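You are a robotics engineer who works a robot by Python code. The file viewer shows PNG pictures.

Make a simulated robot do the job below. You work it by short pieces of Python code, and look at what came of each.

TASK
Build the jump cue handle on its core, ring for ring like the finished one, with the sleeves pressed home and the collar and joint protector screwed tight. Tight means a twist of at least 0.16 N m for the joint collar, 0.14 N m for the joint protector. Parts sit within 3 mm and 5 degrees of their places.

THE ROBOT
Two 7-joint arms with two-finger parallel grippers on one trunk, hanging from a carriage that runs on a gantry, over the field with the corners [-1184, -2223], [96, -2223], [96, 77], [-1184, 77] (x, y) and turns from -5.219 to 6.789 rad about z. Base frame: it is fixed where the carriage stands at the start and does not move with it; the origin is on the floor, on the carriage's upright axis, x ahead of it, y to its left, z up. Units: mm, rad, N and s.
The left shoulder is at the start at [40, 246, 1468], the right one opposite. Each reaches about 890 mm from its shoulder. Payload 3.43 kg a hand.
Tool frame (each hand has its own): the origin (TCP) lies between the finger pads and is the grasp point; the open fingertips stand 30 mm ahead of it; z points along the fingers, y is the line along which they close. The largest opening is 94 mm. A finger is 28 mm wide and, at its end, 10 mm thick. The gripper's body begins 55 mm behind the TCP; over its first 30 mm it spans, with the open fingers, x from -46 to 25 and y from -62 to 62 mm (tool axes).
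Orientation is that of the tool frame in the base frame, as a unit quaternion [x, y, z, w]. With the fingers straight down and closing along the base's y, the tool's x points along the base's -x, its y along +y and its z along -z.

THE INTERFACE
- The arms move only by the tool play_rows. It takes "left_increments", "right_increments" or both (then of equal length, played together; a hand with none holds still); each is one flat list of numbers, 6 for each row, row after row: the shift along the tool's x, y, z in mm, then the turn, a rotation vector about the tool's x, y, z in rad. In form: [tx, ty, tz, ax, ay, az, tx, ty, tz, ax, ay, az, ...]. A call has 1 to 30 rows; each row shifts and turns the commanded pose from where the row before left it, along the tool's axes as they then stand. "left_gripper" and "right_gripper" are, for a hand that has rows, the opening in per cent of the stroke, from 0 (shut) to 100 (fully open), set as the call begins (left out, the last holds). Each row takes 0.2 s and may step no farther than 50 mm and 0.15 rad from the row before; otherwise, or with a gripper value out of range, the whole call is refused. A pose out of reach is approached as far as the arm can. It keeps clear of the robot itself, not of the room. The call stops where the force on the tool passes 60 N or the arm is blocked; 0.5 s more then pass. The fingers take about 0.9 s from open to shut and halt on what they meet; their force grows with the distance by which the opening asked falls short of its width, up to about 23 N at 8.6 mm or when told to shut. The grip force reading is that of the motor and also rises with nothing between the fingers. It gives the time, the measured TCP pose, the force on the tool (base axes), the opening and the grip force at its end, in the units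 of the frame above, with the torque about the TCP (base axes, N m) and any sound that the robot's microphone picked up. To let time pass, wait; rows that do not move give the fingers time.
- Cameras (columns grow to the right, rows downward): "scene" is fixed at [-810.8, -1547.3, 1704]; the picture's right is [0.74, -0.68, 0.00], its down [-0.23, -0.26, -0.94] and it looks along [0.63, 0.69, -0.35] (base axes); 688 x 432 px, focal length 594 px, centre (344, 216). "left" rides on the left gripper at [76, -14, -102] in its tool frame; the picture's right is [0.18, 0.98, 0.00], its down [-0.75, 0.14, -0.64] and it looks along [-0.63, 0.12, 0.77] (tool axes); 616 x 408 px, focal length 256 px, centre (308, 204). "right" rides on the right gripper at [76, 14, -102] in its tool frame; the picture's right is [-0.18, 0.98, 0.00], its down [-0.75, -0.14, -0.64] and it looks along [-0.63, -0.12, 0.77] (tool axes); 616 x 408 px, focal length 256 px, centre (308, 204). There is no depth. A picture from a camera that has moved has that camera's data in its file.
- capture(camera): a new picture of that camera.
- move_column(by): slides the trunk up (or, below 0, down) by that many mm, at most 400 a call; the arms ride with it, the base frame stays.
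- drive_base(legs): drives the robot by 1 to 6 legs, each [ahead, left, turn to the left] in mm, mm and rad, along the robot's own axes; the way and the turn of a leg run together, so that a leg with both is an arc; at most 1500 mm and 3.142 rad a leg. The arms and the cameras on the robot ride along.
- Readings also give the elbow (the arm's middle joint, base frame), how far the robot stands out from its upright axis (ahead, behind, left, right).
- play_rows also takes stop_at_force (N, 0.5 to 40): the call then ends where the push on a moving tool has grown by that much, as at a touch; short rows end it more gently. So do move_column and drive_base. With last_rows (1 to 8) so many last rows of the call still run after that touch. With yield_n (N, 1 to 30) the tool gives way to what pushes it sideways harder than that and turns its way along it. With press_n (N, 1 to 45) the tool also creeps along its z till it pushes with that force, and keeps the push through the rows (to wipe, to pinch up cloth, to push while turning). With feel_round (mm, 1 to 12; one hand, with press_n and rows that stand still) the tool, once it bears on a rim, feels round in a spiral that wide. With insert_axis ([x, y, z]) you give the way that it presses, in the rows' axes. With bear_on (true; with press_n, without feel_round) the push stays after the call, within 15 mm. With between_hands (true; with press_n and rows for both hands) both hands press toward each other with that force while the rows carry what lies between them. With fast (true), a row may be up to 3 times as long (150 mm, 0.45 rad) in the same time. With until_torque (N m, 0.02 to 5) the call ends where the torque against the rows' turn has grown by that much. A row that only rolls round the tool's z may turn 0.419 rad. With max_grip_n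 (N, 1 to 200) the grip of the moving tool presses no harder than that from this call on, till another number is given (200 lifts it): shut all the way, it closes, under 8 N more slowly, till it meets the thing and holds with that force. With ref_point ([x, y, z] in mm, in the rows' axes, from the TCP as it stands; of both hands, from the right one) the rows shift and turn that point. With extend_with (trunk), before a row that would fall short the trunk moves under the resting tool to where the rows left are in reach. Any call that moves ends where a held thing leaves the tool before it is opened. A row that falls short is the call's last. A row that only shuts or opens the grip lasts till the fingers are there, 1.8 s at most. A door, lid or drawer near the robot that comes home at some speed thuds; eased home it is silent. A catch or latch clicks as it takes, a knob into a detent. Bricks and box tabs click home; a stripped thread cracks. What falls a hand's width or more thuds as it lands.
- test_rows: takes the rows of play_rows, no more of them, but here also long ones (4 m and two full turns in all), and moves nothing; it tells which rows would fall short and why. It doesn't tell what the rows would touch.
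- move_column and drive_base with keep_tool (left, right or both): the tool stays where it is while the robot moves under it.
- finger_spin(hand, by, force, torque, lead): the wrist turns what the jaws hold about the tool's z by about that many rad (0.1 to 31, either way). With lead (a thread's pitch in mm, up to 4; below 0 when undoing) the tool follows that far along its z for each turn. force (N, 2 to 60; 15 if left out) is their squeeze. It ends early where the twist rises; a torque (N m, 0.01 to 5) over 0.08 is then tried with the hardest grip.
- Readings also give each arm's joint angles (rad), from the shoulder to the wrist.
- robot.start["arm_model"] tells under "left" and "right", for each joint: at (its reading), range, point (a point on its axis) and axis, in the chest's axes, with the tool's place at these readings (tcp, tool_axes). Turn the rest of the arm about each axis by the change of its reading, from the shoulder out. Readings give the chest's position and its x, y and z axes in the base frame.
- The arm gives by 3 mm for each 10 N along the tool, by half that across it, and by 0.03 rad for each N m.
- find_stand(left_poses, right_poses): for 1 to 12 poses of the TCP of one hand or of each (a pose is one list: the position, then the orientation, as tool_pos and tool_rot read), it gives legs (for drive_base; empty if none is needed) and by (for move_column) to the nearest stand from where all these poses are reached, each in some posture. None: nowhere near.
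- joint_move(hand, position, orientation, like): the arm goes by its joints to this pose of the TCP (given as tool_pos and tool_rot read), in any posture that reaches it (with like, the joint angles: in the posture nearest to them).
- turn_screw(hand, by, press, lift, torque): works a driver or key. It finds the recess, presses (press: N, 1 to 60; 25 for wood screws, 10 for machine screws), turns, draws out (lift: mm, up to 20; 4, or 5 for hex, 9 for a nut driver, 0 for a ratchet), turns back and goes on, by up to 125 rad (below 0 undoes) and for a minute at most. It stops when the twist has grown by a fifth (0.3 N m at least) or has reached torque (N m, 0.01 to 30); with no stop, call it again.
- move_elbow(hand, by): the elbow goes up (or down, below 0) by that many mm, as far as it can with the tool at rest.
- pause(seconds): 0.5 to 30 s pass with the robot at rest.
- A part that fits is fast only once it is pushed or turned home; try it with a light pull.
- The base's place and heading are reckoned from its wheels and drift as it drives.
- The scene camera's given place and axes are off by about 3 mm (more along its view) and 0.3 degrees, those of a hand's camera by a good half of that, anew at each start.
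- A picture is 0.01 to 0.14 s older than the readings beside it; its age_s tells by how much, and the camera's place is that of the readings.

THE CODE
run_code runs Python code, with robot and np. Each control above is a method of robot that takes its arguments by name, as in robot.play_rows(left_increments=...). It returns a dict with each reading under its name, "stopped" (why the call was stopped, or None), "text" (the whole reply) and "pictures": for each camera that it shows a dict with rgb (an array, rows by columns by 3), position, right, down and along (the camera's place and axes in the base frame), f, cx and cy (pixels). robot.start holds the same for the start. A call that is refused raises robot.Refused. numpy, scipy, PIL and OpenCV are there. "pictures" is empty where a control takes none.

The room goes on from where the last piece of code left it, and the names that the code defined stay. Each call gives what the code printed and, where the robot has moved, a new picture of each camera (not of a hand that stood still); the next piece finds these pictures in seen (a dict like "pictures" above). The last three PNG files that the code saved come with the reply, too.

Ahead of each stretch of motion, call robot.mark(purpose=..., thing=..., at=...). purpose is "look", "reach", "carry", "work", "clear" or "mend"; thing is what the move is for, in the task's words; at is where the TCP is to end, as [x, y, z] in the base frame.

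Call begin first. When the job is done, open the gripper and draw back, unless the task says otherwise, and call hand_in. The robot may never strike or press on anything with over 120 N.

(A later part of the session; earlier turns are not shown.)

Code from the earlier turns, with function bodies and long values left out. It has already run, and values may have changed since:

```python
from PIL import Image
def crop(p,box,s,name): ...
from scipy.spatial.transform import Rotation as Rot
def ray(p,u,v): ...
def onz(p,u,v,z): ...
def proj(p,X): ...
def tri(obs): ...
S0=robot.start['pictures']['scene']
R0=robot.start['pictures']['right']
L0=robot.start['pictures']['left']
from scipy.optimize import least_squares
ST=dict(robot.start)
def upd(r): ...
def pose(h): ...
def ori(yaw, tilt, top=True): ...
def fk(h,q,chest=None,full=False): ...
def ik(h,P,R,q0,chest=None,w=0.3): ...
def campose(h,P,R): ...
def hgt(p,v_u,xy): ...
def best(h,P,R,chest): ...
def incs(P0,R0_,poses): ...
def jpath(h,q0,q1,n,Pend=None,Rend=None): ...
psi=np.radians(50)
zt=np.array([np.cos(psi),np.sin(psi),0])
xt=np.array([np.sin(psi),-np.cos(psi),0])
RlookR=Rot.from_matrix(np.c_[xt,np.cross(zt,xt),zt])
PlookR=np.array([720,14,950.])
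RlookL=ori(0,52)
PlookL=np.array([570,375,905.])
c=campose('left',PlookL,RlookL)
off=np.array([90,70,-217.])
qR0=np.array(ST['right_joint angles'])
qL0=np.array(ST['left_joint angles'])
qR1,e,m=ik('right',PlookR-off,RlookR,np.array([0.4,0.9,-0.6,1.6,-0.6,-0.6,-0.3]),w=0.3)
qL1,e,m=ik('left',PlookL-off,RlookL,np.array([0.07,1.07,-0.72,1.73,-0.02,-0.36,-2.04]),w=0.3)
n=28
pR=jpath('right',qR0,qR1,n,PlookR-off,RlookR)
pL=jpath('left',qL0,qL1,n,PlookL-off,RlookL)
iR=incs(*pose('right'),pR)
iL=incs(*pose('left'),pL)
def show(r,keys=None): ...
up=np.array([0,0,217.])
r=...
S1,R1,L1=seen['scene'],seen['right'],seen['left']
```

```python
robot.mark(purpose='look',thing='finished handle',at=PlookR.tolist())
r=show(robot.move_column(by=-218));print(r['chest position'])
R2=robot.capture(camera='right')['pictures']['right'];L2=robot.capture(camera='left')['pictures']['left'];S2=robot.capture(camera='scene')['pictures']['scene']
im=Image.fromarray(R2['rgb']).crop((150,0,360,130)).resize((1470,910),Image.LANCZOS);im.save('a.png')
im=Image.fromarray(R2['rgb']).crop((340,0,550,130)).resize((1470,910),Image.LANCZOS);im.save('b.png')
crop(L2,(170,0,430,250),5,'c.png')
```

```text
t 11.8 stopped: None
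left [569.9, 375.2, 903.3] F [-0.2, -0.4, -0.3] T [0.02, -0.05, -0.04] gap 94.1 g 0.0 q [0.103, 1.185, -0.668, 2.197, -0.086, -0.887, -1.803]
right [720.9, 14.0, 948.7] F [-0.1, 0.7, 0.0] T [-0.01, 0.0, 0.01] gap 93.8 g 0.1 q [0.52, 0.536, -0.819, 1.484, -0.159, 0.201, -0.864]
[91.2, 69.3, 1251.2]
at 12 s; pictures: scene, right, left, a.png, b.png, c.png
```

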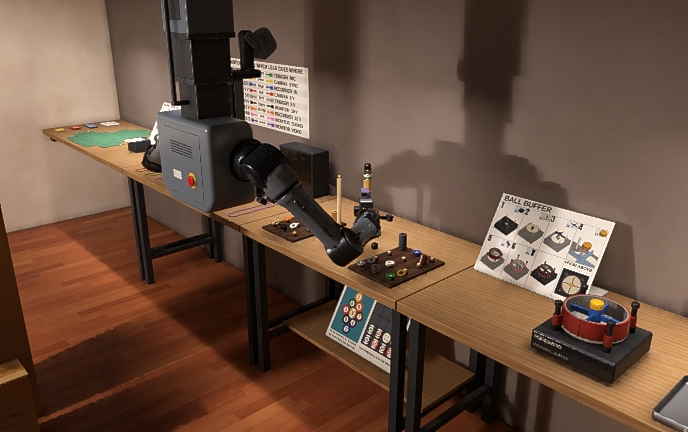

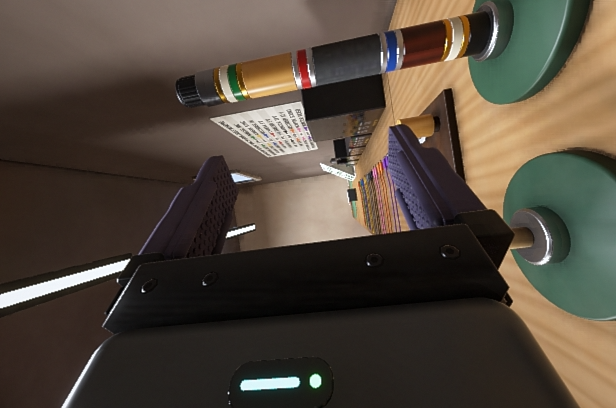

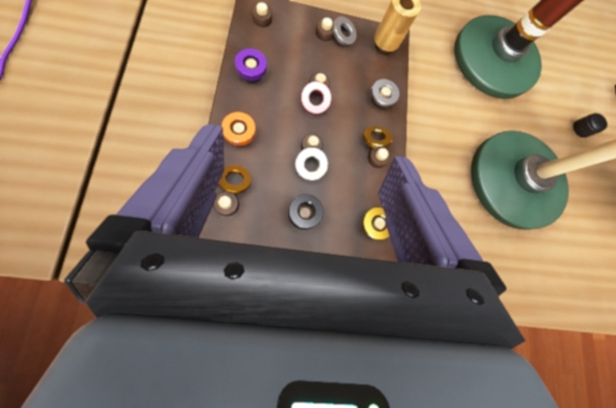

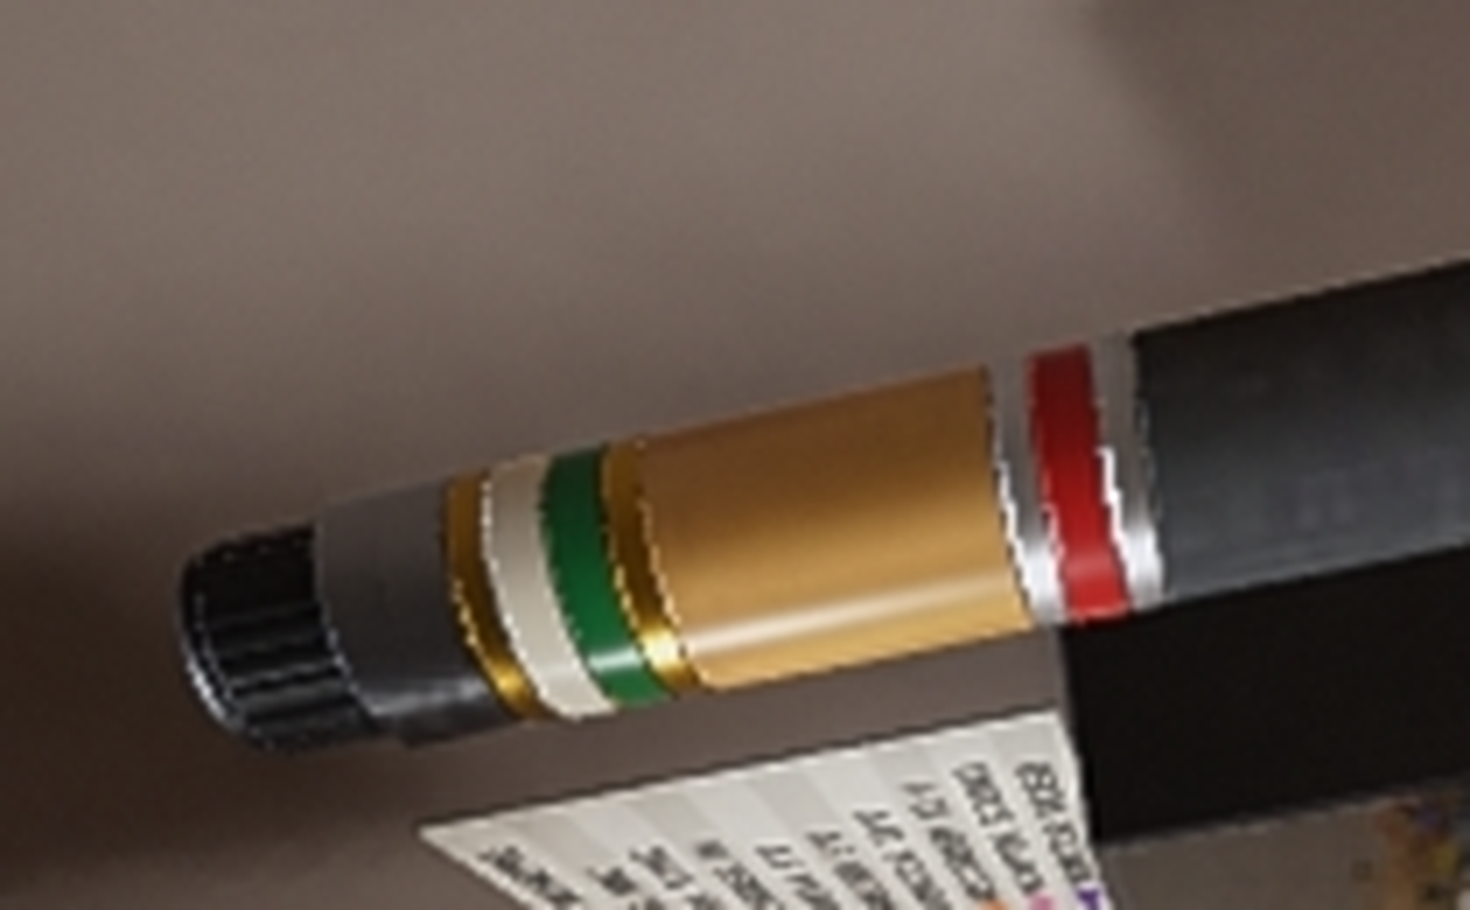

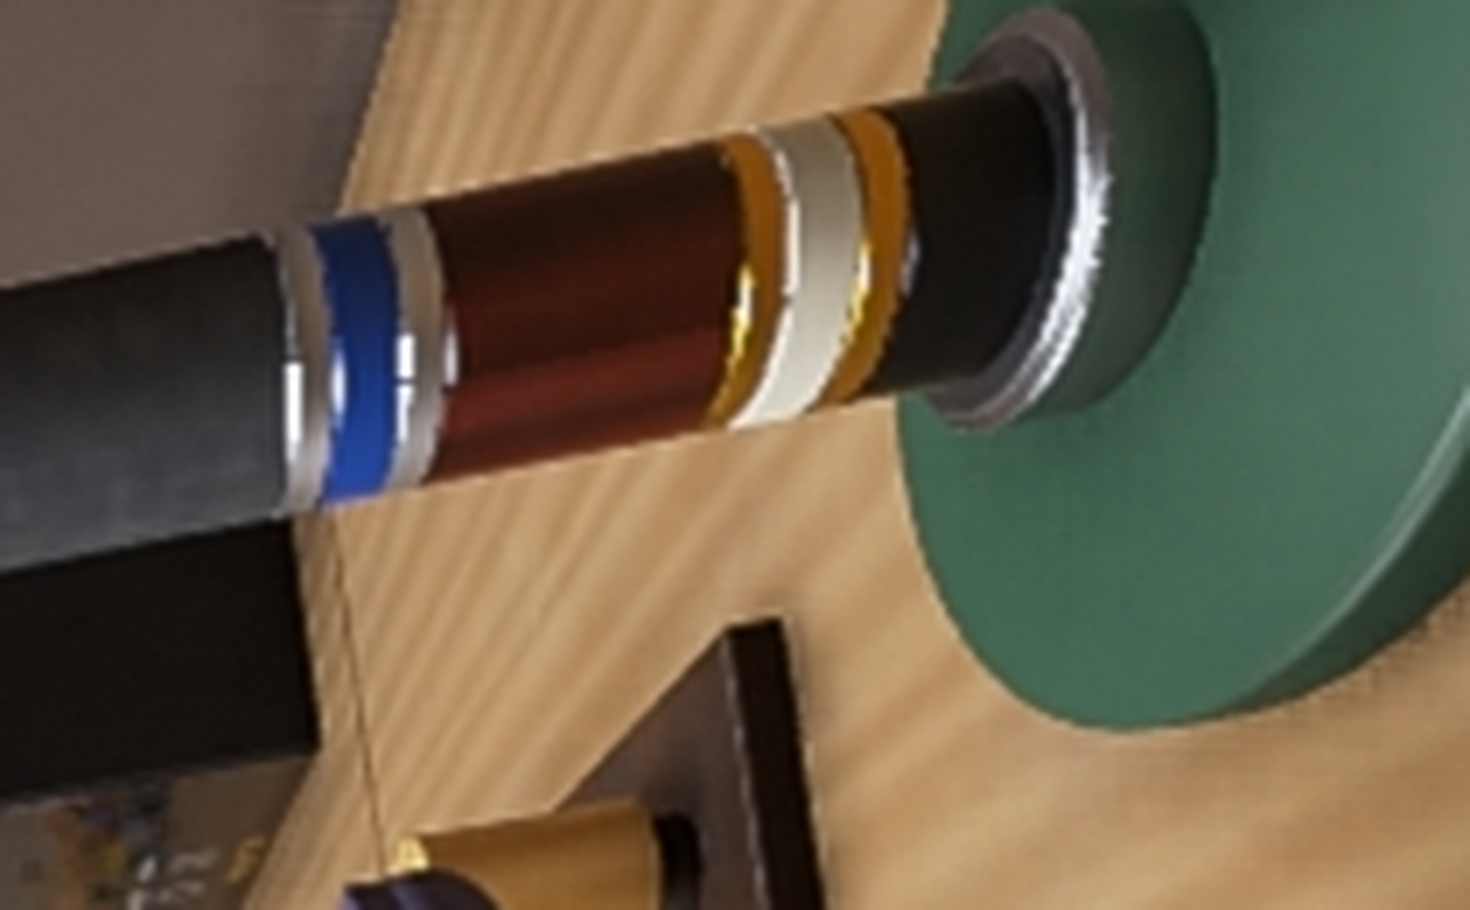

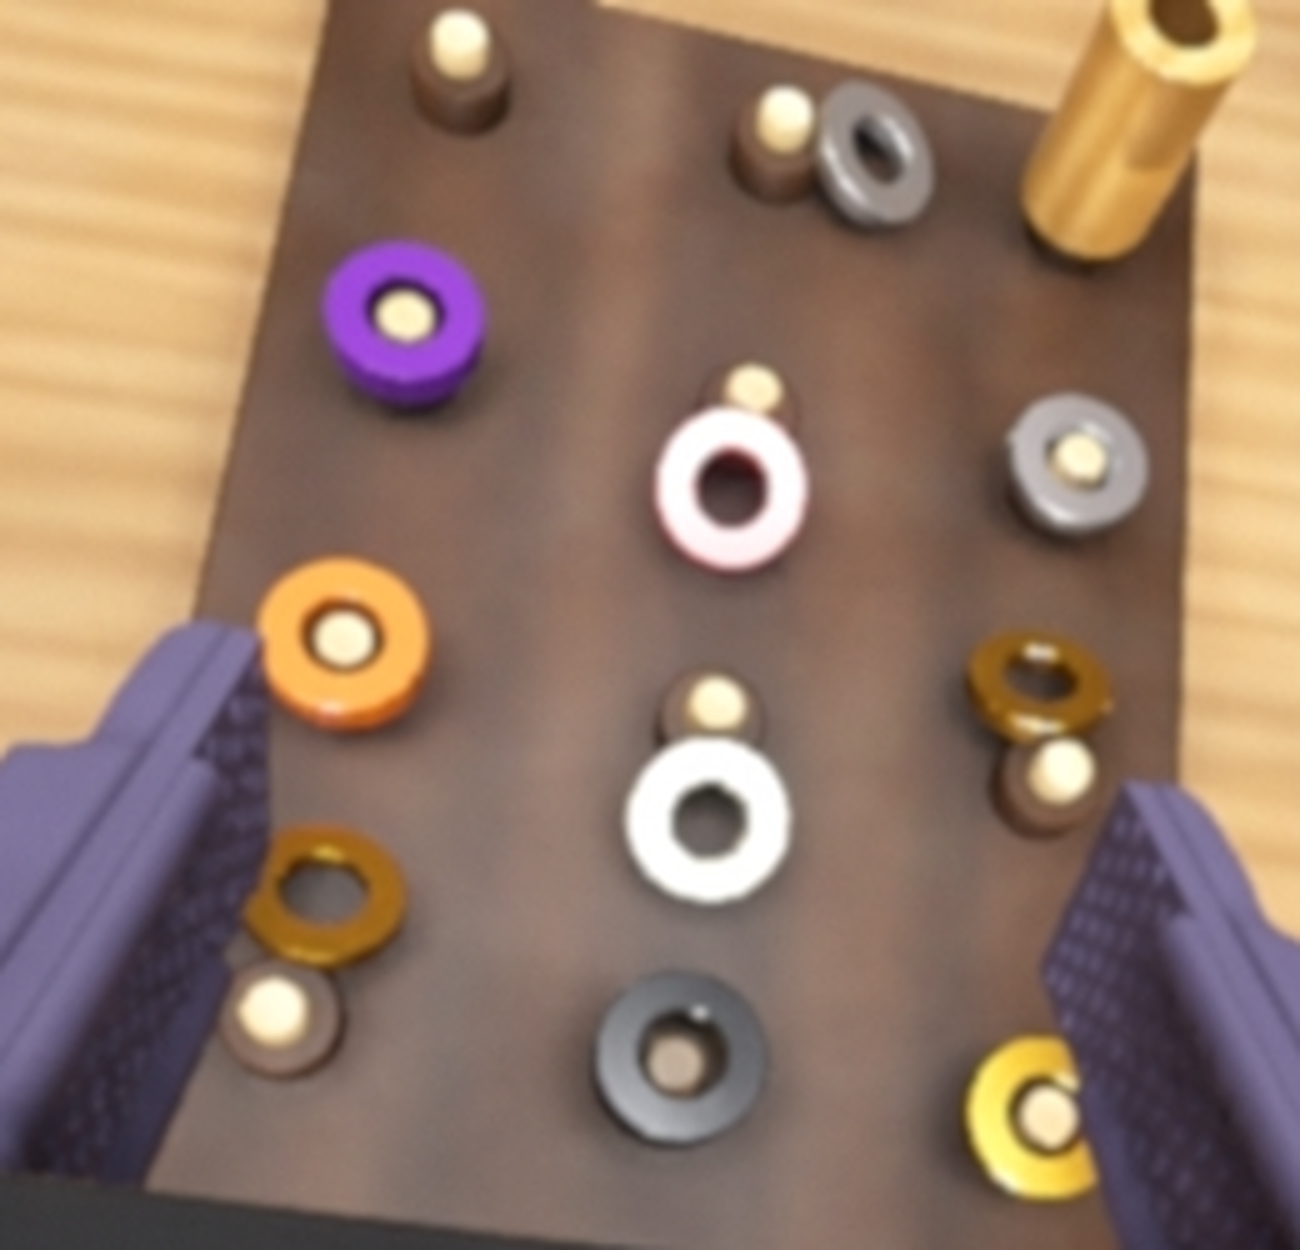

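```python
from scipy.ndimage import map_coordinates,gaussian_filter
from PIL import ImageDraw
def projN(p,X):
    r=np.asarray(X,float)-np.array(p['position']);z=r@np.array(p['along'])
    return np.stack([p['cx']+p['f']*(r@np.array(p['right']))/z,p['cy']+p['f']*(r@np.array(p['down']))/z],-1)
def basis(n):
    n=np.array(n,float);n/=np.linalg.norm(n);a=np.cross([0,1,0] if abs(n[1])<.9 else [1,0,0],n);a/=np.linalg.norm(a);return a,np.cross(n,a),n
def circ(C,n,r,ang=None):
    a,b,n=basis(n);t=np.linspace(0,2*np.pi,73) if ang is None else np.asarray(ang)
    return np.array(C,float)+r*(np.outer(np.cos(t),a)+np.outer(np.sin(t),b))
def sil(p,C0,C1,r,m=20):
    C0=np.array(C0,float);C1=np.array(C1,float);n=(C1-C0)/np.linalg.norm(C1-C0)
    v=np.array(p['position'])-C0;v-=n*(v@n);d=np.linalg.norm(v);v/=d;w=np.cross(n,v);c=r/d;s=np.sqrt(1-c*c)
    t=np.linspace(0,1,m)[:,None]
    return [C0+(C1-C0)*t+r*(c*v+sg*s*w) for sg in(1,-1)]
def over(p,curves,box,s,name=None,pts=(),gain=1.0):
    box=[int(round(b)) for b in box]
    a=p['rgb'] if gain==1 else (255*(p['rgb']/255.)**(1/gain)).astype(np.uint8)
    im=Image.fromarray(a).crop(box);im=im.resize((im.width*s,im.height*s),Image.BICUBIC);d=ImageDraw.Draw(im)
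    for c in curves:
        uv=(projN(p,c)-box[:2])*s;d.line([tuple(x) for x in uv],fill=(0,255,255),width=1)
    for q in pts:
        x,y=(np.array(q)-box[:2])*s;d.ellipse([x-1.5,y-1.5,x+1.5,y+1.5],fill=(255,0,255))
    if name: im.save(name)
    return im
def tile(ims,name,cols=None):
    cols=cols or len(ims);w=max(i.width for i in ims);h=max(i.height for i in ims);rows=-(-len(ims)//cols)
    o=Image.new('RGB',(w*cols,h*rows))
    for k,i in enumerate(ims): o.paste(i,((k%cols)*w,(k//cols)*h))
    o.save(name)
def edges(p,uv,rng=3,sig=0.6):
    # subpixel colour edge along the curve's normal (pixel centres at +0.5)
    key='_g%s'%sig
    if key not in p: p[key]=np.stack([gaussian_filter(p['rgb'][...,k].astype(float),sig) for k in range(3)])
    G=p[key];t=np.gradient(uv,axis=0);t/=np.linalg.norm(t,axis=1)[:,None]+1e-9;nn=np.c_[t[:,1],-t[:,0]]
    s=np.arange(-rng-.5,rng+.51,.25);P=uv[:,None,:]+s[None,:,None]*nn[:,None,:]-.5
    I=np.stack([map_coordinates(G[k],[P[...,1],P[...,0]],order=1,mode='nearest') for k in range(3)],-1)
    g=np.linalg.norm(I[:,4:]-I[:,:-4],axis=-1);s2=s[2:-2]
    k=np.argmax(g*np.exp(-(s2/(1.6*rng))**2),1);ok=(k>0)&(k<len(s2)-1);i=np.arange(len(uv))
    win=np.abs(s2[None,:]-s2[k][:,None])<=1.01;w=np.clip(g-0.6*g[i,k][:,None],0,None)*win;o=(w*s2).sum(1)/(w.sum(1)+1e-9)
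    H,W=G.shape[1:];ok&=(uv[:,0]>2)&(uv[:,0]<W-2)&(uv[:,1]>2)&(uv[:,1]<H-2)
    return uv+o[:,None]*nn,nn,g[i,k]*ok
def fit(model,x0,rngs=(4,2.5,1.5,1.5),thr=8,prior=None,fs=0.35):
    x=np.array(x0,float)
    for rg in rngs:
        obs=[edges(p,projN(p,X),rg) for p,X in model(x)]
        def f(x):
            o=[(((projN(p,X)-e)*nn).sum(1))*np.clip((g-thr)/15,0,1) for (p,X),(e,nn,g) in zip(model(x),obs)]
            if prior is not None:o.append(np.atleast_1d(prior(x)))
            return np.concatenate(o)
        s=least_squares(f,x,loss='cauchy',f_scale=max(fs,rg/4));x=s.x
    return x,float(np.median(np.abs(s.fun[s.fun!=0]))),obs
Z=np.array([0,0,1.])
def mdl(x):
    o=[]
    for p,z0,z1 in((R2,790,1040),(R1,950,1040),(L1,800,1040),(R0,800,900),(S1,800,940)):
        o+=[(p,c) for c in sil(p,[x[0],x[1],z0],[x[0],x[1],z1],x[2],40)]
    return o
x,res,obs=fit(mdl,[840,119,15],rngs=(5,3,2,1.5));print(x,res)
MX=x
ims=[over(R2,[c for p,c in mdl(x) if p is R2],(150,0,550,130),3),over(L1,[c for p,c in mdl(x) if p is L1],(400,0,600,150),3)]
tile(ims,'a.png',1)
# unwrap the near side of the finished handle
v=np.array(R2['position'])[:2]-x[:2];a0=np.arctan2(v[1],v[0]);zs=np.arange(1090,750,-0.25);an=a0+np.linspace(-1.2,1.2,120)
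X=np.stack([x[0]+x[2]*np.cos(an)[None,:]+0*zs[:,None],x[1]+x[2]*np.sin(an)[None,:]+0*zs[:,None],zs[:,None]+0*an[None,:]],-1)
uv=projN(R2,X)-.5;U=np.stack([map_coordinates(R2['rgb'][...,k].astype(float),[uv[...,1],uv[...,0]],order=1) for k in range(3)],-1)
im=Image.new('RGB',(260,len(zs)),'white');im.paste(Image.fromarray(U.astype(np.uint8)),(0,0));d=ImageDraw.Draw(im)
for z in range(750,1090,10): d.line([(120,(1090-z)*4),(135,(1090-z)*4)],fill='black');d.text((138,(1090-z)*4-5),str(z),fill='black')
im.save('b.png')
pr=U[:,30:90].mean(1);g=np.linalg.norm(pr[4:]-pr[:-4],axis=1)
from scipy.signal import find_peaks
print([ (zs[2+i],int(g[i])) for i in find_peaks(g,height=10,distance=10)[0]][::-1])
```

```text
[838.65273149 122.31913602  15.60133939] 0.30883244127694115
[(np.float64(779.25), 60), (np.float64(791.0), 122), (np.float64(794.25), 221), (np.float64(812.5), 47), (np.float64(816.25), 82), (np.float64(825.5), 157), (np.float64(830.75), 121), (np.float64(863.0), 74), (np.float64(869.5), 148), (np.float64(876.25), 87), (np.float64(879.5), 16), (np.float64(882.75), 162), (np.float64(940.5), 59), (np.float64(945.5), 139), (np.float64(952.25), 57), (np.float64(958.25), 95), (np.float64(1004.0), 68), (np.float64(1009.25), 61), (np.float64(1017.75), 113), (np.float64(1025.25), 139), (np.float64(1030.5), 55), (np.float64(1049.0), 45), (np.float64(1064.5), 25), (np.float64(1067.0), 68)]
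at 12 s; pictures: a.png, b.png
```

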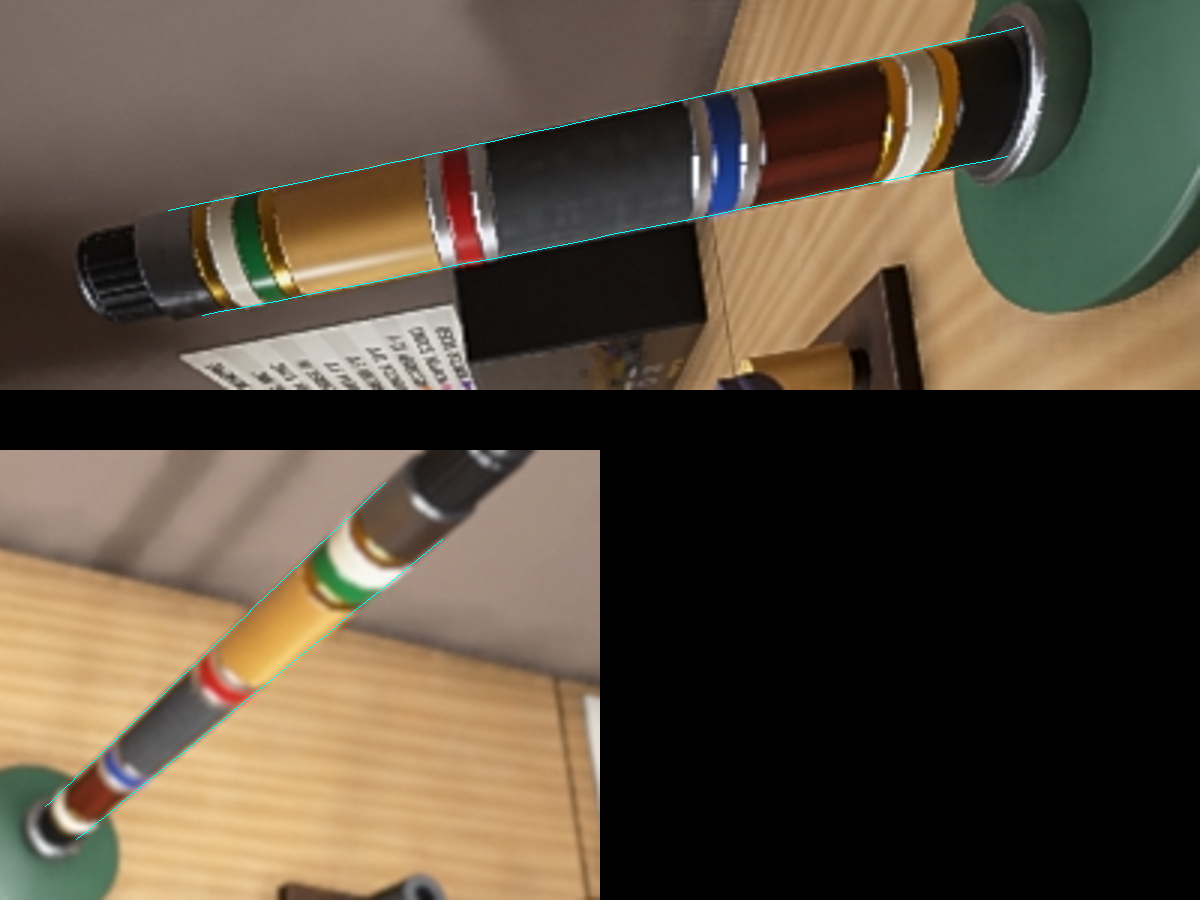

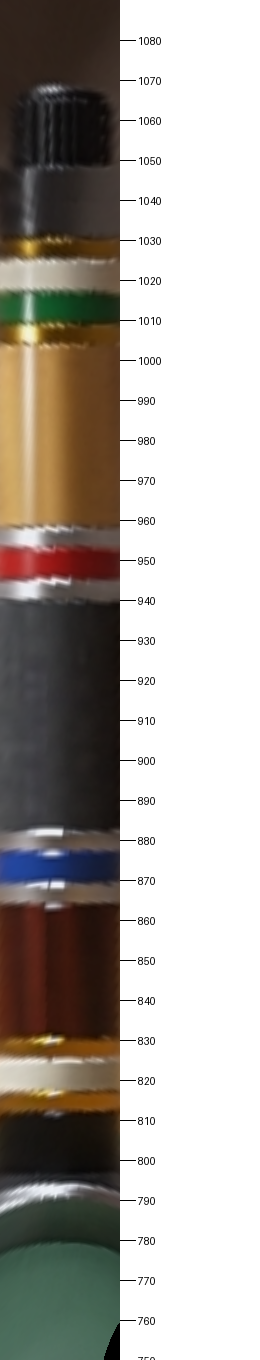

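```python
def mdl(x):
    o=[]
    for p,z0,z1 in((R1,930,1000),(L1,880,1030),(R0,800,900),(S1,810,960),(L2,805,870),(R2,800,806)):
        o+=[(p,c) for c in sil(p,[x[0],x[1],z0],[x[0],x[1],z1],x[2],40)]
    return o
x,res,obs=fit(mdl,[668,95,7],rngs=(6,4,2,1.5));print(x,res);CX=x
ims=[over(R2,[c for p,c in mdl(x) if p is R2]+[circ([x[0],x[1],796],Z,21)],(466,150,616,300),4),over(L1,[c for p,c in mdl(x) if p is L1],(466,100,616,250),4),
     over(L2,[c for p,c in mdl(x) if p is L2]+[circ([x[0],x[1],796],Z,21)],(466,90,616,240),4),over(R1,[c for p,c in mdl(x) if p is R1],(466,150,616,300),4)]
tile(ims,'a.png',2)
tile([over(L1,[circ([x[0],x[1],z],Z,r) for z,r in((1044,7),(1060,3.5))],(560,135,616,180),14),over(S2,[circ([x[0],x[1],z],Z,r) for z,r in((1044,7),(1060,3.5))],(320,160,376,205),14)],'b.png')
def c1(u,v): return (L1,215+u/6,90+v/6)
def c2(u,v): return (L2,170+u/5,v/5)
def c3(u,v): return (R1,396+u/4,v/4)
for n,o in dict(purple=[c1(267,350),c2(404,310),c3(490,665)],orange=[c1(228,579),c2(343,635),c3(512,815)],S2=[c1(731,429),c2(1078,460),c3(797,603)],
   red=[c1(488,460),c2(731,487),c3(630,692)],W1=[c1(470,693),c2(708,820)],G2=[c1(700,588),c2(1038,680),c3(822,752)],G1=[c1(215,748),c2(322,893)],
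   black=[c1(446,858),c2(680,1055),c3(645,995)],G3=[c1(689,890),c2(1047,1116),c3(858,1027)],S1=[c1(597,199),c2(877,152)],maple=[c1(786,155),c2(1185,12),c3(638,412)],
   peg0=[c1(300,140),c2(460,38),c3(470,517)],corner=[c1(221,52),c3(450,460)]).items():
    print(n,tri(o))
```

```text
[666.6638507   98.20871993   8.06560934] 0.3845356504203923
purple (array([732.2, 438.4, 791.4]), [array([-0.2, -0.3]), array([-0., -1.]), array([0.7, 0.5])])
orange (array([657.1, 438.3, 791.9]), [array([-0. , -0.2]), array([-0.3, -1.1]), array([0.6, 0.6])])
S2 (array([732.2, 288.8, 788.9]), [array([-0.2, -0.1]), array([ 0.1, -1.3]), array([1.3, 0.8])])
red (array([709.4, 365.5, 786.9]), [array([-0.2, -0.2]), array([ 0. , -1.1]), array([0.8, 0.6])])
W1 (array([634.9, 361.1, 780.7]), [array([-0.1, -0. ]), array([0.1, 0. ])])
G2 (array([679. , 293.3, 784.5]), [array([-0.3, -0.3]), array([ 0.2, -1. ]), array([1.1, 0.9])])
G1 (array([607.5, 435.1, 779.1]), [array([0., 0.]), array([-0.,  0.])])
black (array([581.9, 363.6, 800.8]), [array([-0.3, -0.4]), array([ 0.1, -0.7]), array([0.5, 0.8])])
G3 (array([582.5, 289. , 790.9]), [array([-0.2, -0.3]), array([-0. , -1.2]), array([0.8, 1.3])])
S1 (array([809.5, 339.7, 780.4]), [array([0., 0.]), array([-0., -0.])])
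maple (array([807.8, 288.4, 829.7]), [array([-0. , -0.4]), array([ 0.1, -0.7]), array([0.9, 0.5])])
peg0 (array([806.3, 438.8, 789.5]), [array([ 0.1, -0.1]), array([-0.6, -1.8]), array([1. , 0.4])])
corner (array([843.3, 471.2, 774.5]), [array([-0.1, -0.6]), array([0.5, 0.4])])
at 12 s; pictures: a.png, b.png
```

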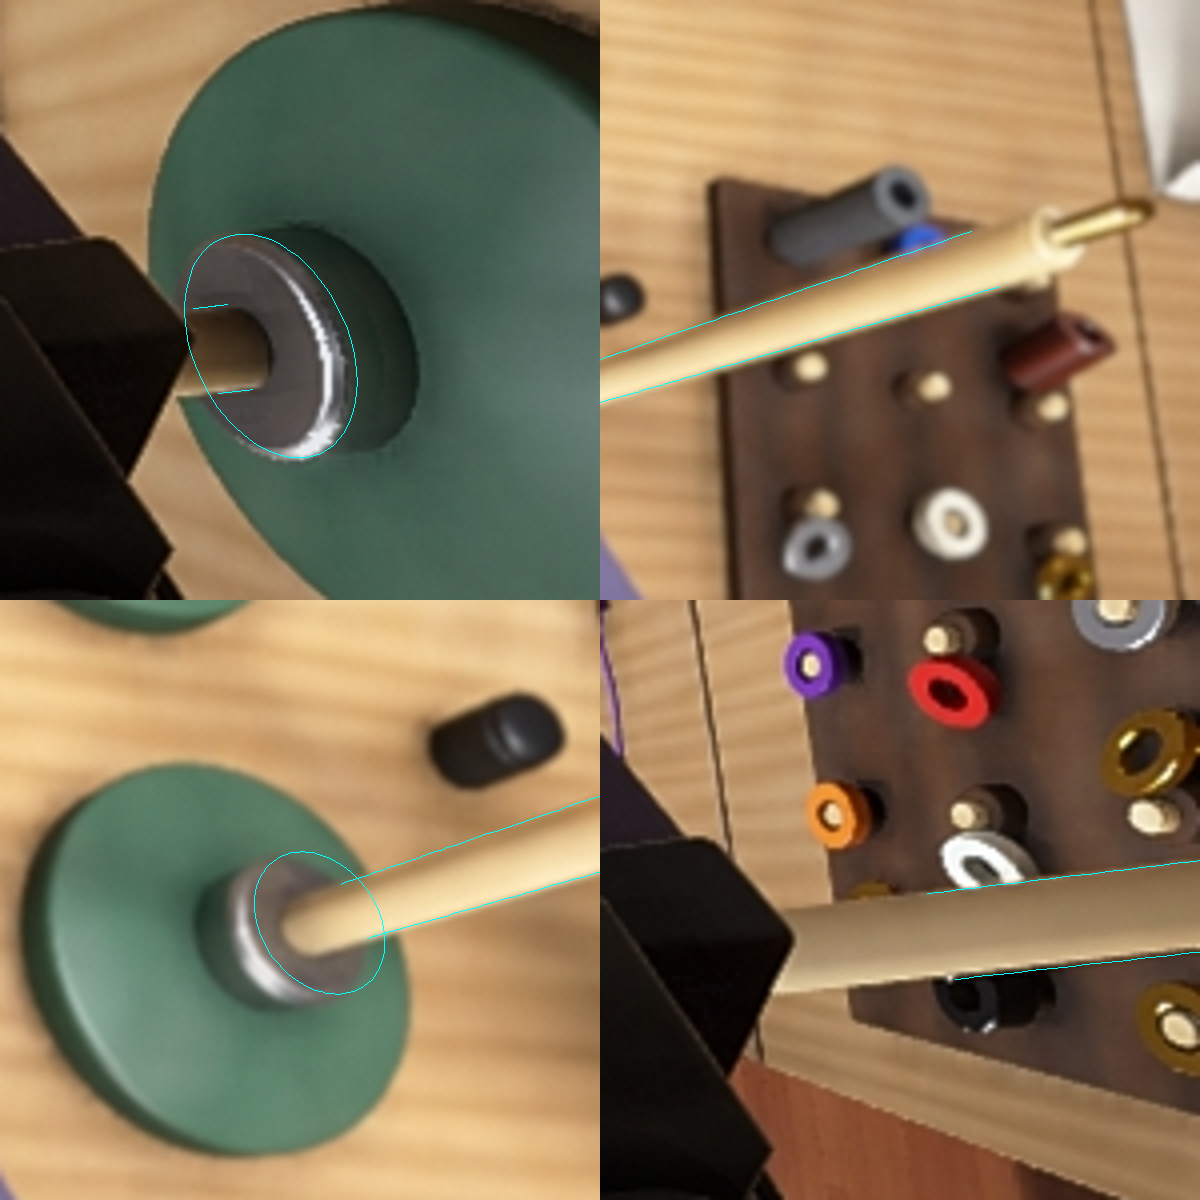

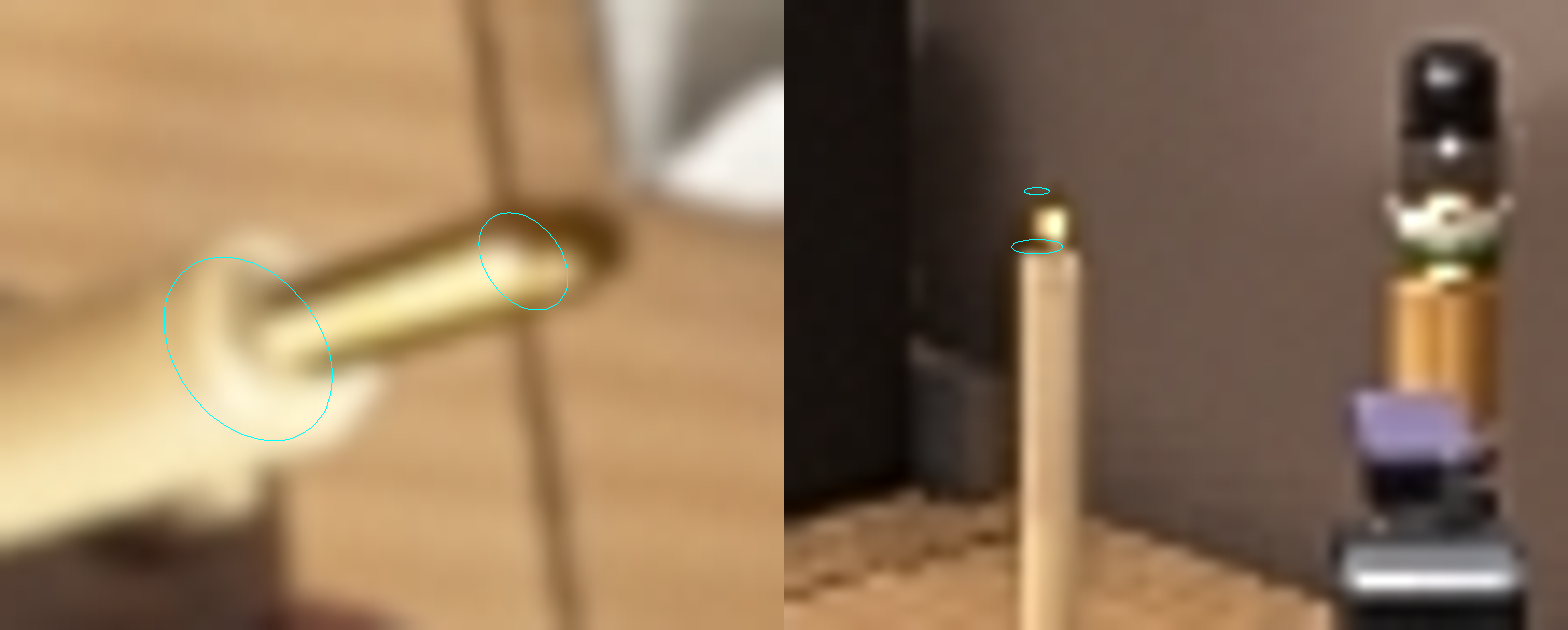

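```python
def camtool(p,P,R):
    return R.inv().apply(np.array(p['position'])-P).round(2),R.inv().apply(np.array([p['right'],p['down'],p['along']])).round(4)
for h,p in(('left',L0),('right',R0)):
    print(h,*camtool(p,np.array(robot.start[h+'_tool_pos']),Rot.from_quat(robot.start[h+'_tool_rot'])))
for h,p in(('left',L2),('right',R2)):
    print(h,*camtool(p,*pose(h)),ST[h+'_tool_rot'])
r=robot.capture(camera='left');print(r['text']);print({k:v for k,v in r['pictures']['left'].items() if k!='rgb'});print({k:v for k,v in L2.items() if k not in('rgb','_g0.6')})
print({k:v for k,v in seen['left'].items() if k not in('rgb','_g0.6')})
crop(L2,(50,110,260,330),5,'a.png');crop(R2,(330,110,540,330),5,'b.png');crop(S2,(320,180,420,270),11,'c.png')
```

```text
left [  77.5  -15.3 -103.6] [[ 0.1843  0.9829  0.    ]
 [-0.7528  0.1412 -0.6429]
 [-0.6318  0.1185  0.766 ]]
right [  77.54   15.85 -102.05] [[-0.1827  0.9832 -0.001 ]
 [-0.7526 -0.1405 -0.6433]
 [-0.6326 -0.1168  0.7656]]
left [  77.72  -15.1  -102.52] [[ 1.835e-01  9.830e-01  3.000e-04]
 [-7.539e-01  1.409e-01 -6.418e-01]
 [-6.309e-01  1.174e-01  7.669e-01]] [0.898, 0.001, 0.44, 0.001]
right [  75.41   12.75 -102.53] [[-0.184   0.983  -0.0019]
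 [-0.7524 -0.142  -0.6434]
 [-0.6326 -0.117   0.7655]] [0.664, -0.242, 0.243, -0.664]
taken
{'position': array([ 536.5,  390.6, 1027.5]), 'right': array([ 0.1136, -0.9825,  0.1474]), 'down': array([-0.969 , -0.1423, -0.2021]), 'along': array([ 0.2195, -0.1198, -0.9682]), 'f': 255.6, 'cx': 308.0, 'cy': 204.0, 'age_s': 0.11}
{'position': array([ 536.5,  390.6, 1027.5]), 'right': array([ 0.1136, -0.9825,  0.1474]), 'down': array([-0.969 , -0.1423, -0.2021]), 'along': array([ 0.2195, -0.1198, -0.9682]), 'f': 255.6, 'cx': 308.0, 'cy': 204.0, 'age_s': 0.11}
{'position': array([ 536.5,  390.6, 1027.5]), 'right': array([ 0.1136, -0.9825,  0.1474]), 'down': array([-0.969 , -0.1423, -0.2021]), 'along': array([ 0.2195, -0.1198, -0.9682]), 'f': 255.6, 'cx': 308.0, 'cy': 204.0, 'age_s': 0.11}
at 12 s; pictures: a.png, b.png, c.png
```

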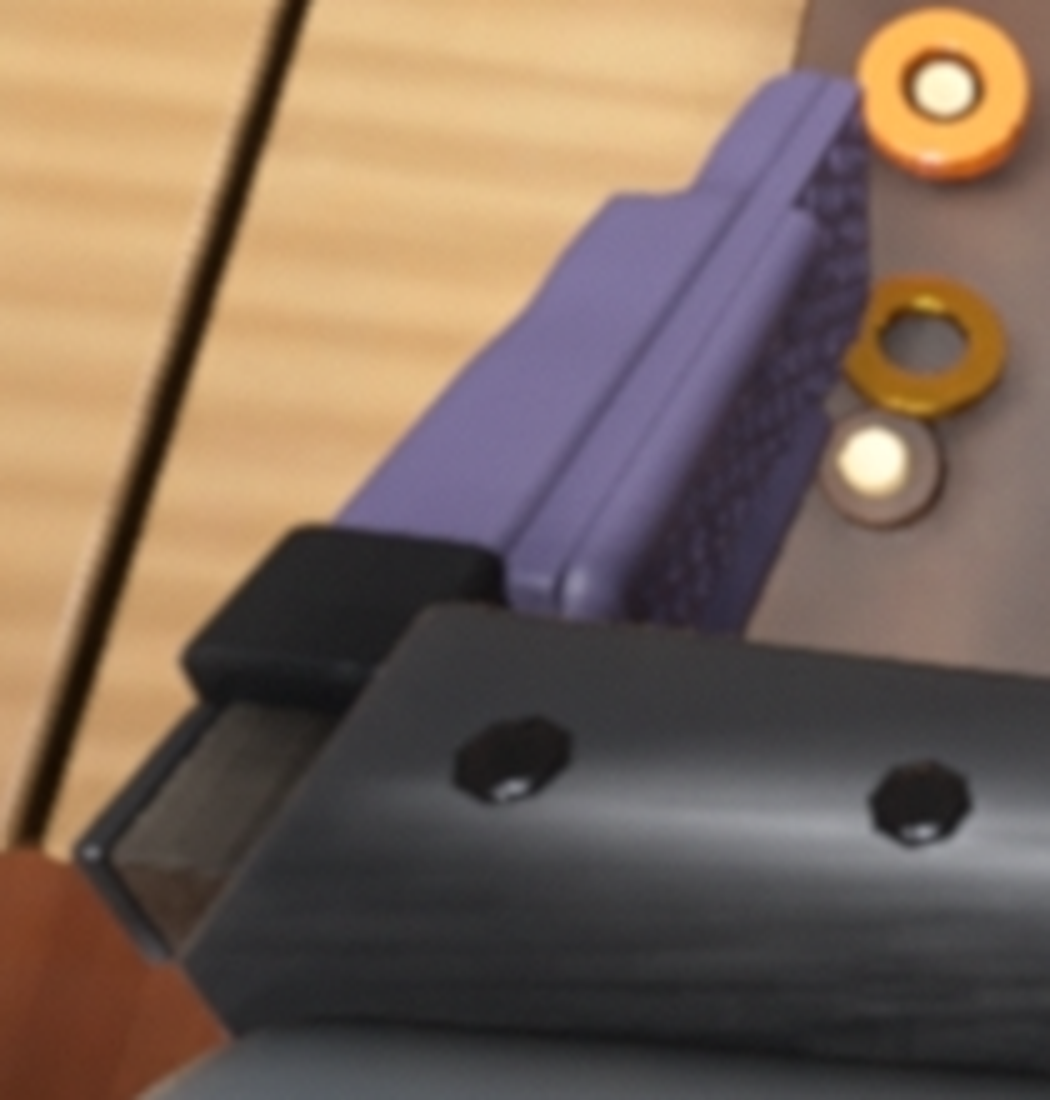

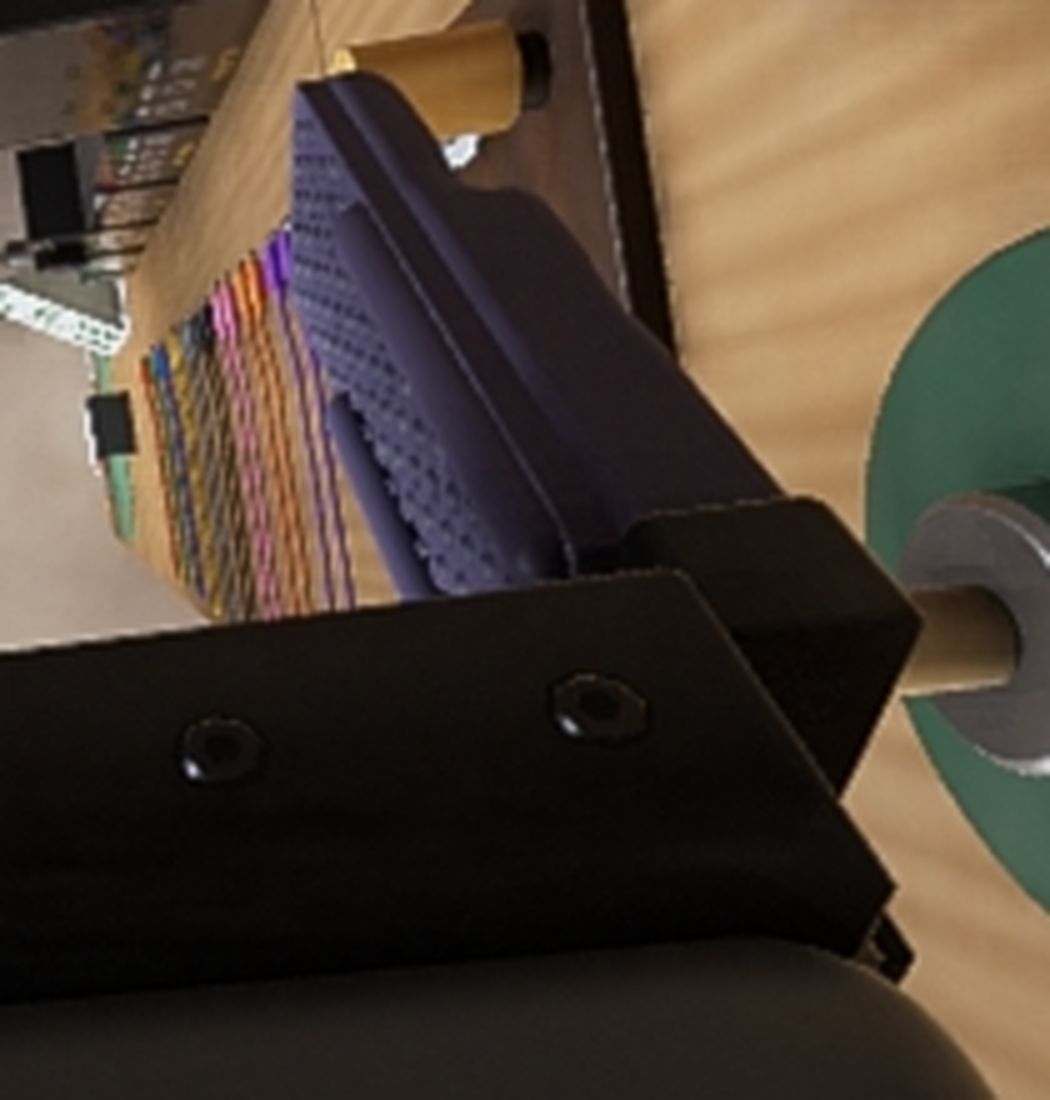

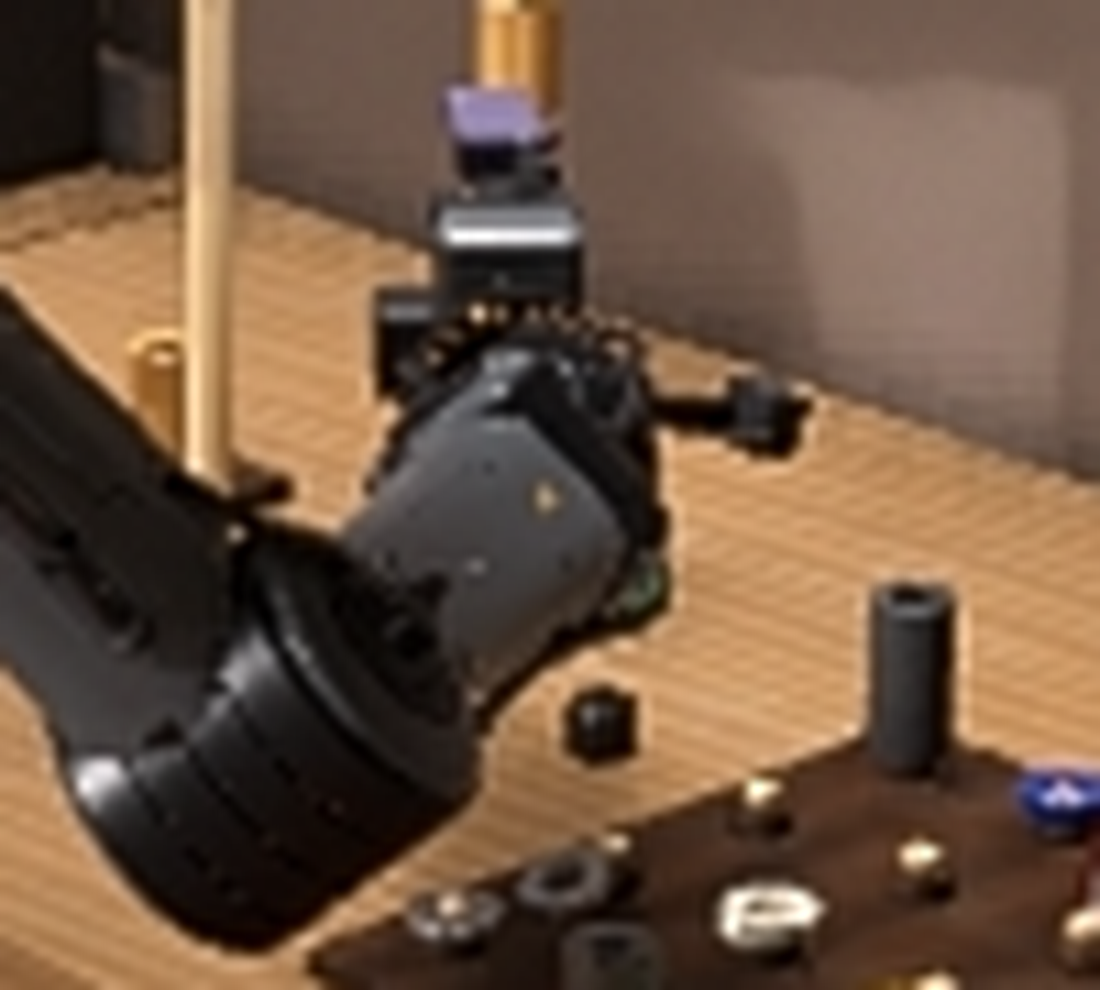

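```python
def camT(h,p):
    c=campose(h,np.zeros(3),Rot.identity());c['rgb']=p['rgb'];return c
ims=[]
for h,p in(('left',L2),('right',R2)):
    c=camT(h,p);cv=[]
    for y in(-47,47):
        cv.append(np.array([[14,y,-40],[14,y,30],[-14,y,30],[-14,y,-40]]))
        cv.append(np.array([[14,y,30],[14,y+10*np.sign(y),30]]))
        for z in(0,10,20): cv.append(np.array([[14,y,z],[-14,y,z]]))
    ims+=[over(c,cv,(160,115,260,245),6,gain=1.5),over(c,cv,(360,115,460,245),6,gain=1.5)]
tile(ims[:2],'a.png');tile(ims[2:],'b.png')
```

```text
at 12 s; pictures: a.png, b.png
```

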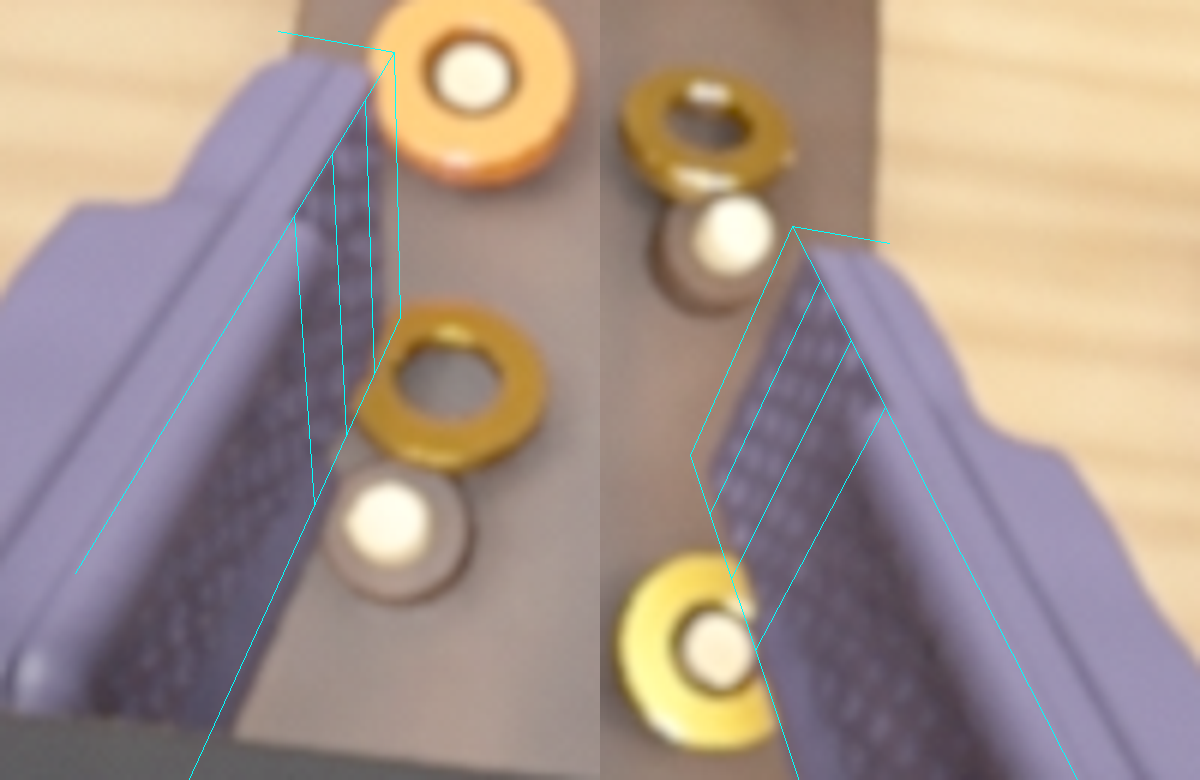

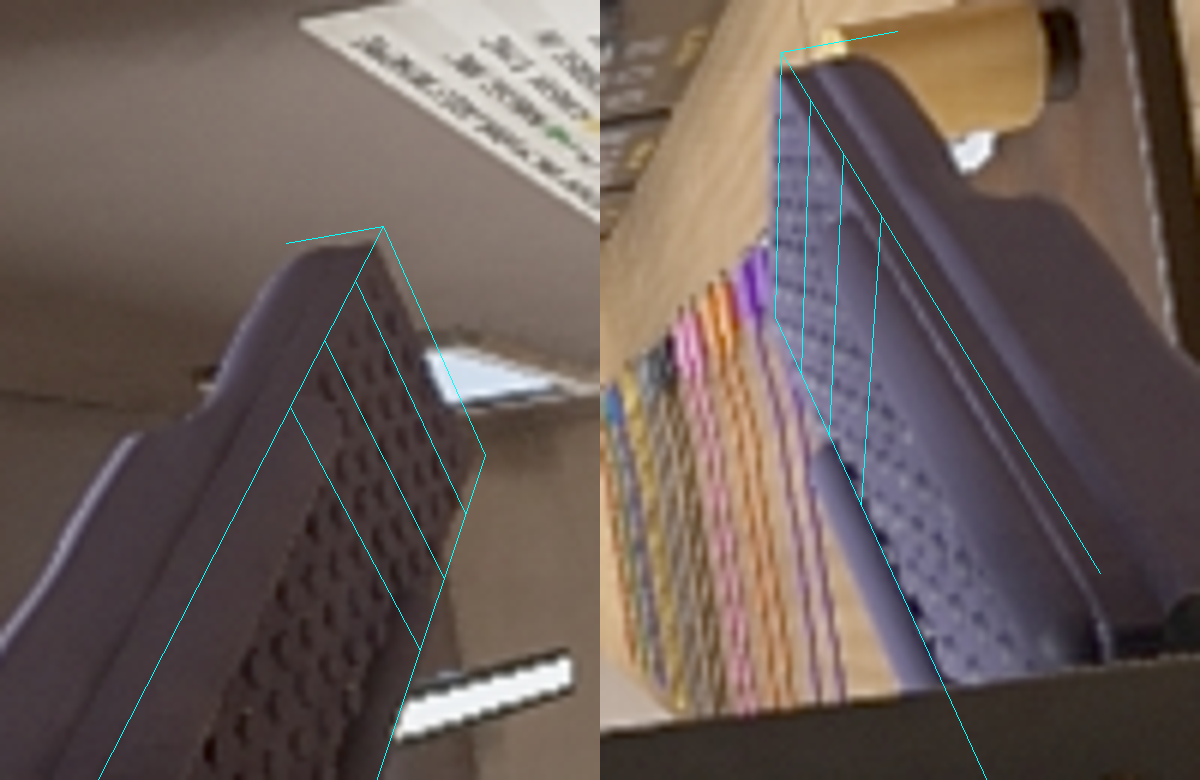

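```python
def grid(p,box,s,gain=1.0,step=10):
    im=over(p,[],box,s,gain=gain);d=ImageDraw.Draw(im)
    for u in range(-(-box[0]//step)*step,box[2],step):
        d.line([((u-box[0])*s,0),((u-box[0])*s,6)],fill='yellow');d.text(((u-box[0])*s+2,6),str(u),fill='yellow')
        for v in range(-(-box[1]//step)*step,box[3],step): d.point([((u-box[0])*s,(v-box[1])*s)],fill='yellow')
    for v in range(-(-box[1]//step)*step,box[3],step):
        d.line([(0,(v-box[1])*s),(6,(v-box[1])*s)],fill='yellow');d.text((8,(v-box[1])*s-5),str(v),fill='yellow')
    return im
def blob(p,u,v,r=9):
    # centre of a dark screw head
    def m(x):
        t=np.linspace(0,2*np.pi,60);c,s=np.cos(x[4]),np.sin(x[4]);a=x[2]*np.cos(t);b=x[3]*np.sin(t)
        return np.c_[x[0]+c*a-s*b,x[1]+s*a+c*b]
    x=np.array([u,v,r,r*.85,0.])
    for rg in(3,2,1.5):
        e,nn,g=edges(p,m(x),rg);x=least_squares(lambda x:np.r_[((m(x)-e)*nn).sum(1)*np.clip(g/6,0,1),.05*x[4]],x,loss='cauchy',f_scale=.5).x
    return x.round(2)
for p,l in((L2,[(152,262),(234,270),(410,290),(475,297)]),(L1,[(152,262),(234,270),(410,290),(475,297)]),(R0,[(150,286),(210,279),(374,260),(450,252)])):
    print([blob(p,*q) for q in l])
tile([grid(L1,(60,200,300,340),5,1.8),grid(L1,(320,230,560,370),5,1.8)],'a.png',1)
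tile([grid(R0,(70,220,310,360),5,1.8),grid(R0,(320,190,560,330),5,1.8)],'b.png',1)
```

```text
[array([152.53, 262.2 ,  12.29,   8.11,  -0.36]), array([ 2.3408e+02,  2.7099e+02,  1.0060e+01,  8.3900e+00, -2.3000e-01]), array([4.0974e+02, 2.8938e+02, 2.2740e+01, 2.1550e+01, 1.1000e-01]), array([474.65, 295.73,  15.52,  12.34,   1.14])]
[array([152.55, 262.28,  12.16,   8.04,  -0.36]), array([ 2.3410e+02,  2.7107e+02,  1.0030e+01,  8.2800e+00, -2.2000e-01]), array([410.37, 289.64,  10.26,   7.31,   0.8 ]), array([4.7551e+02, 2.9692e+02, 1.6660e+01, 1.3780e+01, 4.5000e-01])]
[array([149.2 , 285.57,  18.96,  17.71,  -1.61]), array([209.95, 278.84,  16.64,  14.58,  -1.09]), array([3.7443e+02, 2.6055e+02, 9.6300e+00, 7.4300e+00, 7.0000e-02]), array([4.4968e+02, 2.5182e+02, 1.1010e+01, 6.9900e+00, 2.4000e-01])]
at 12 s; pictures: a.png, b.png
```

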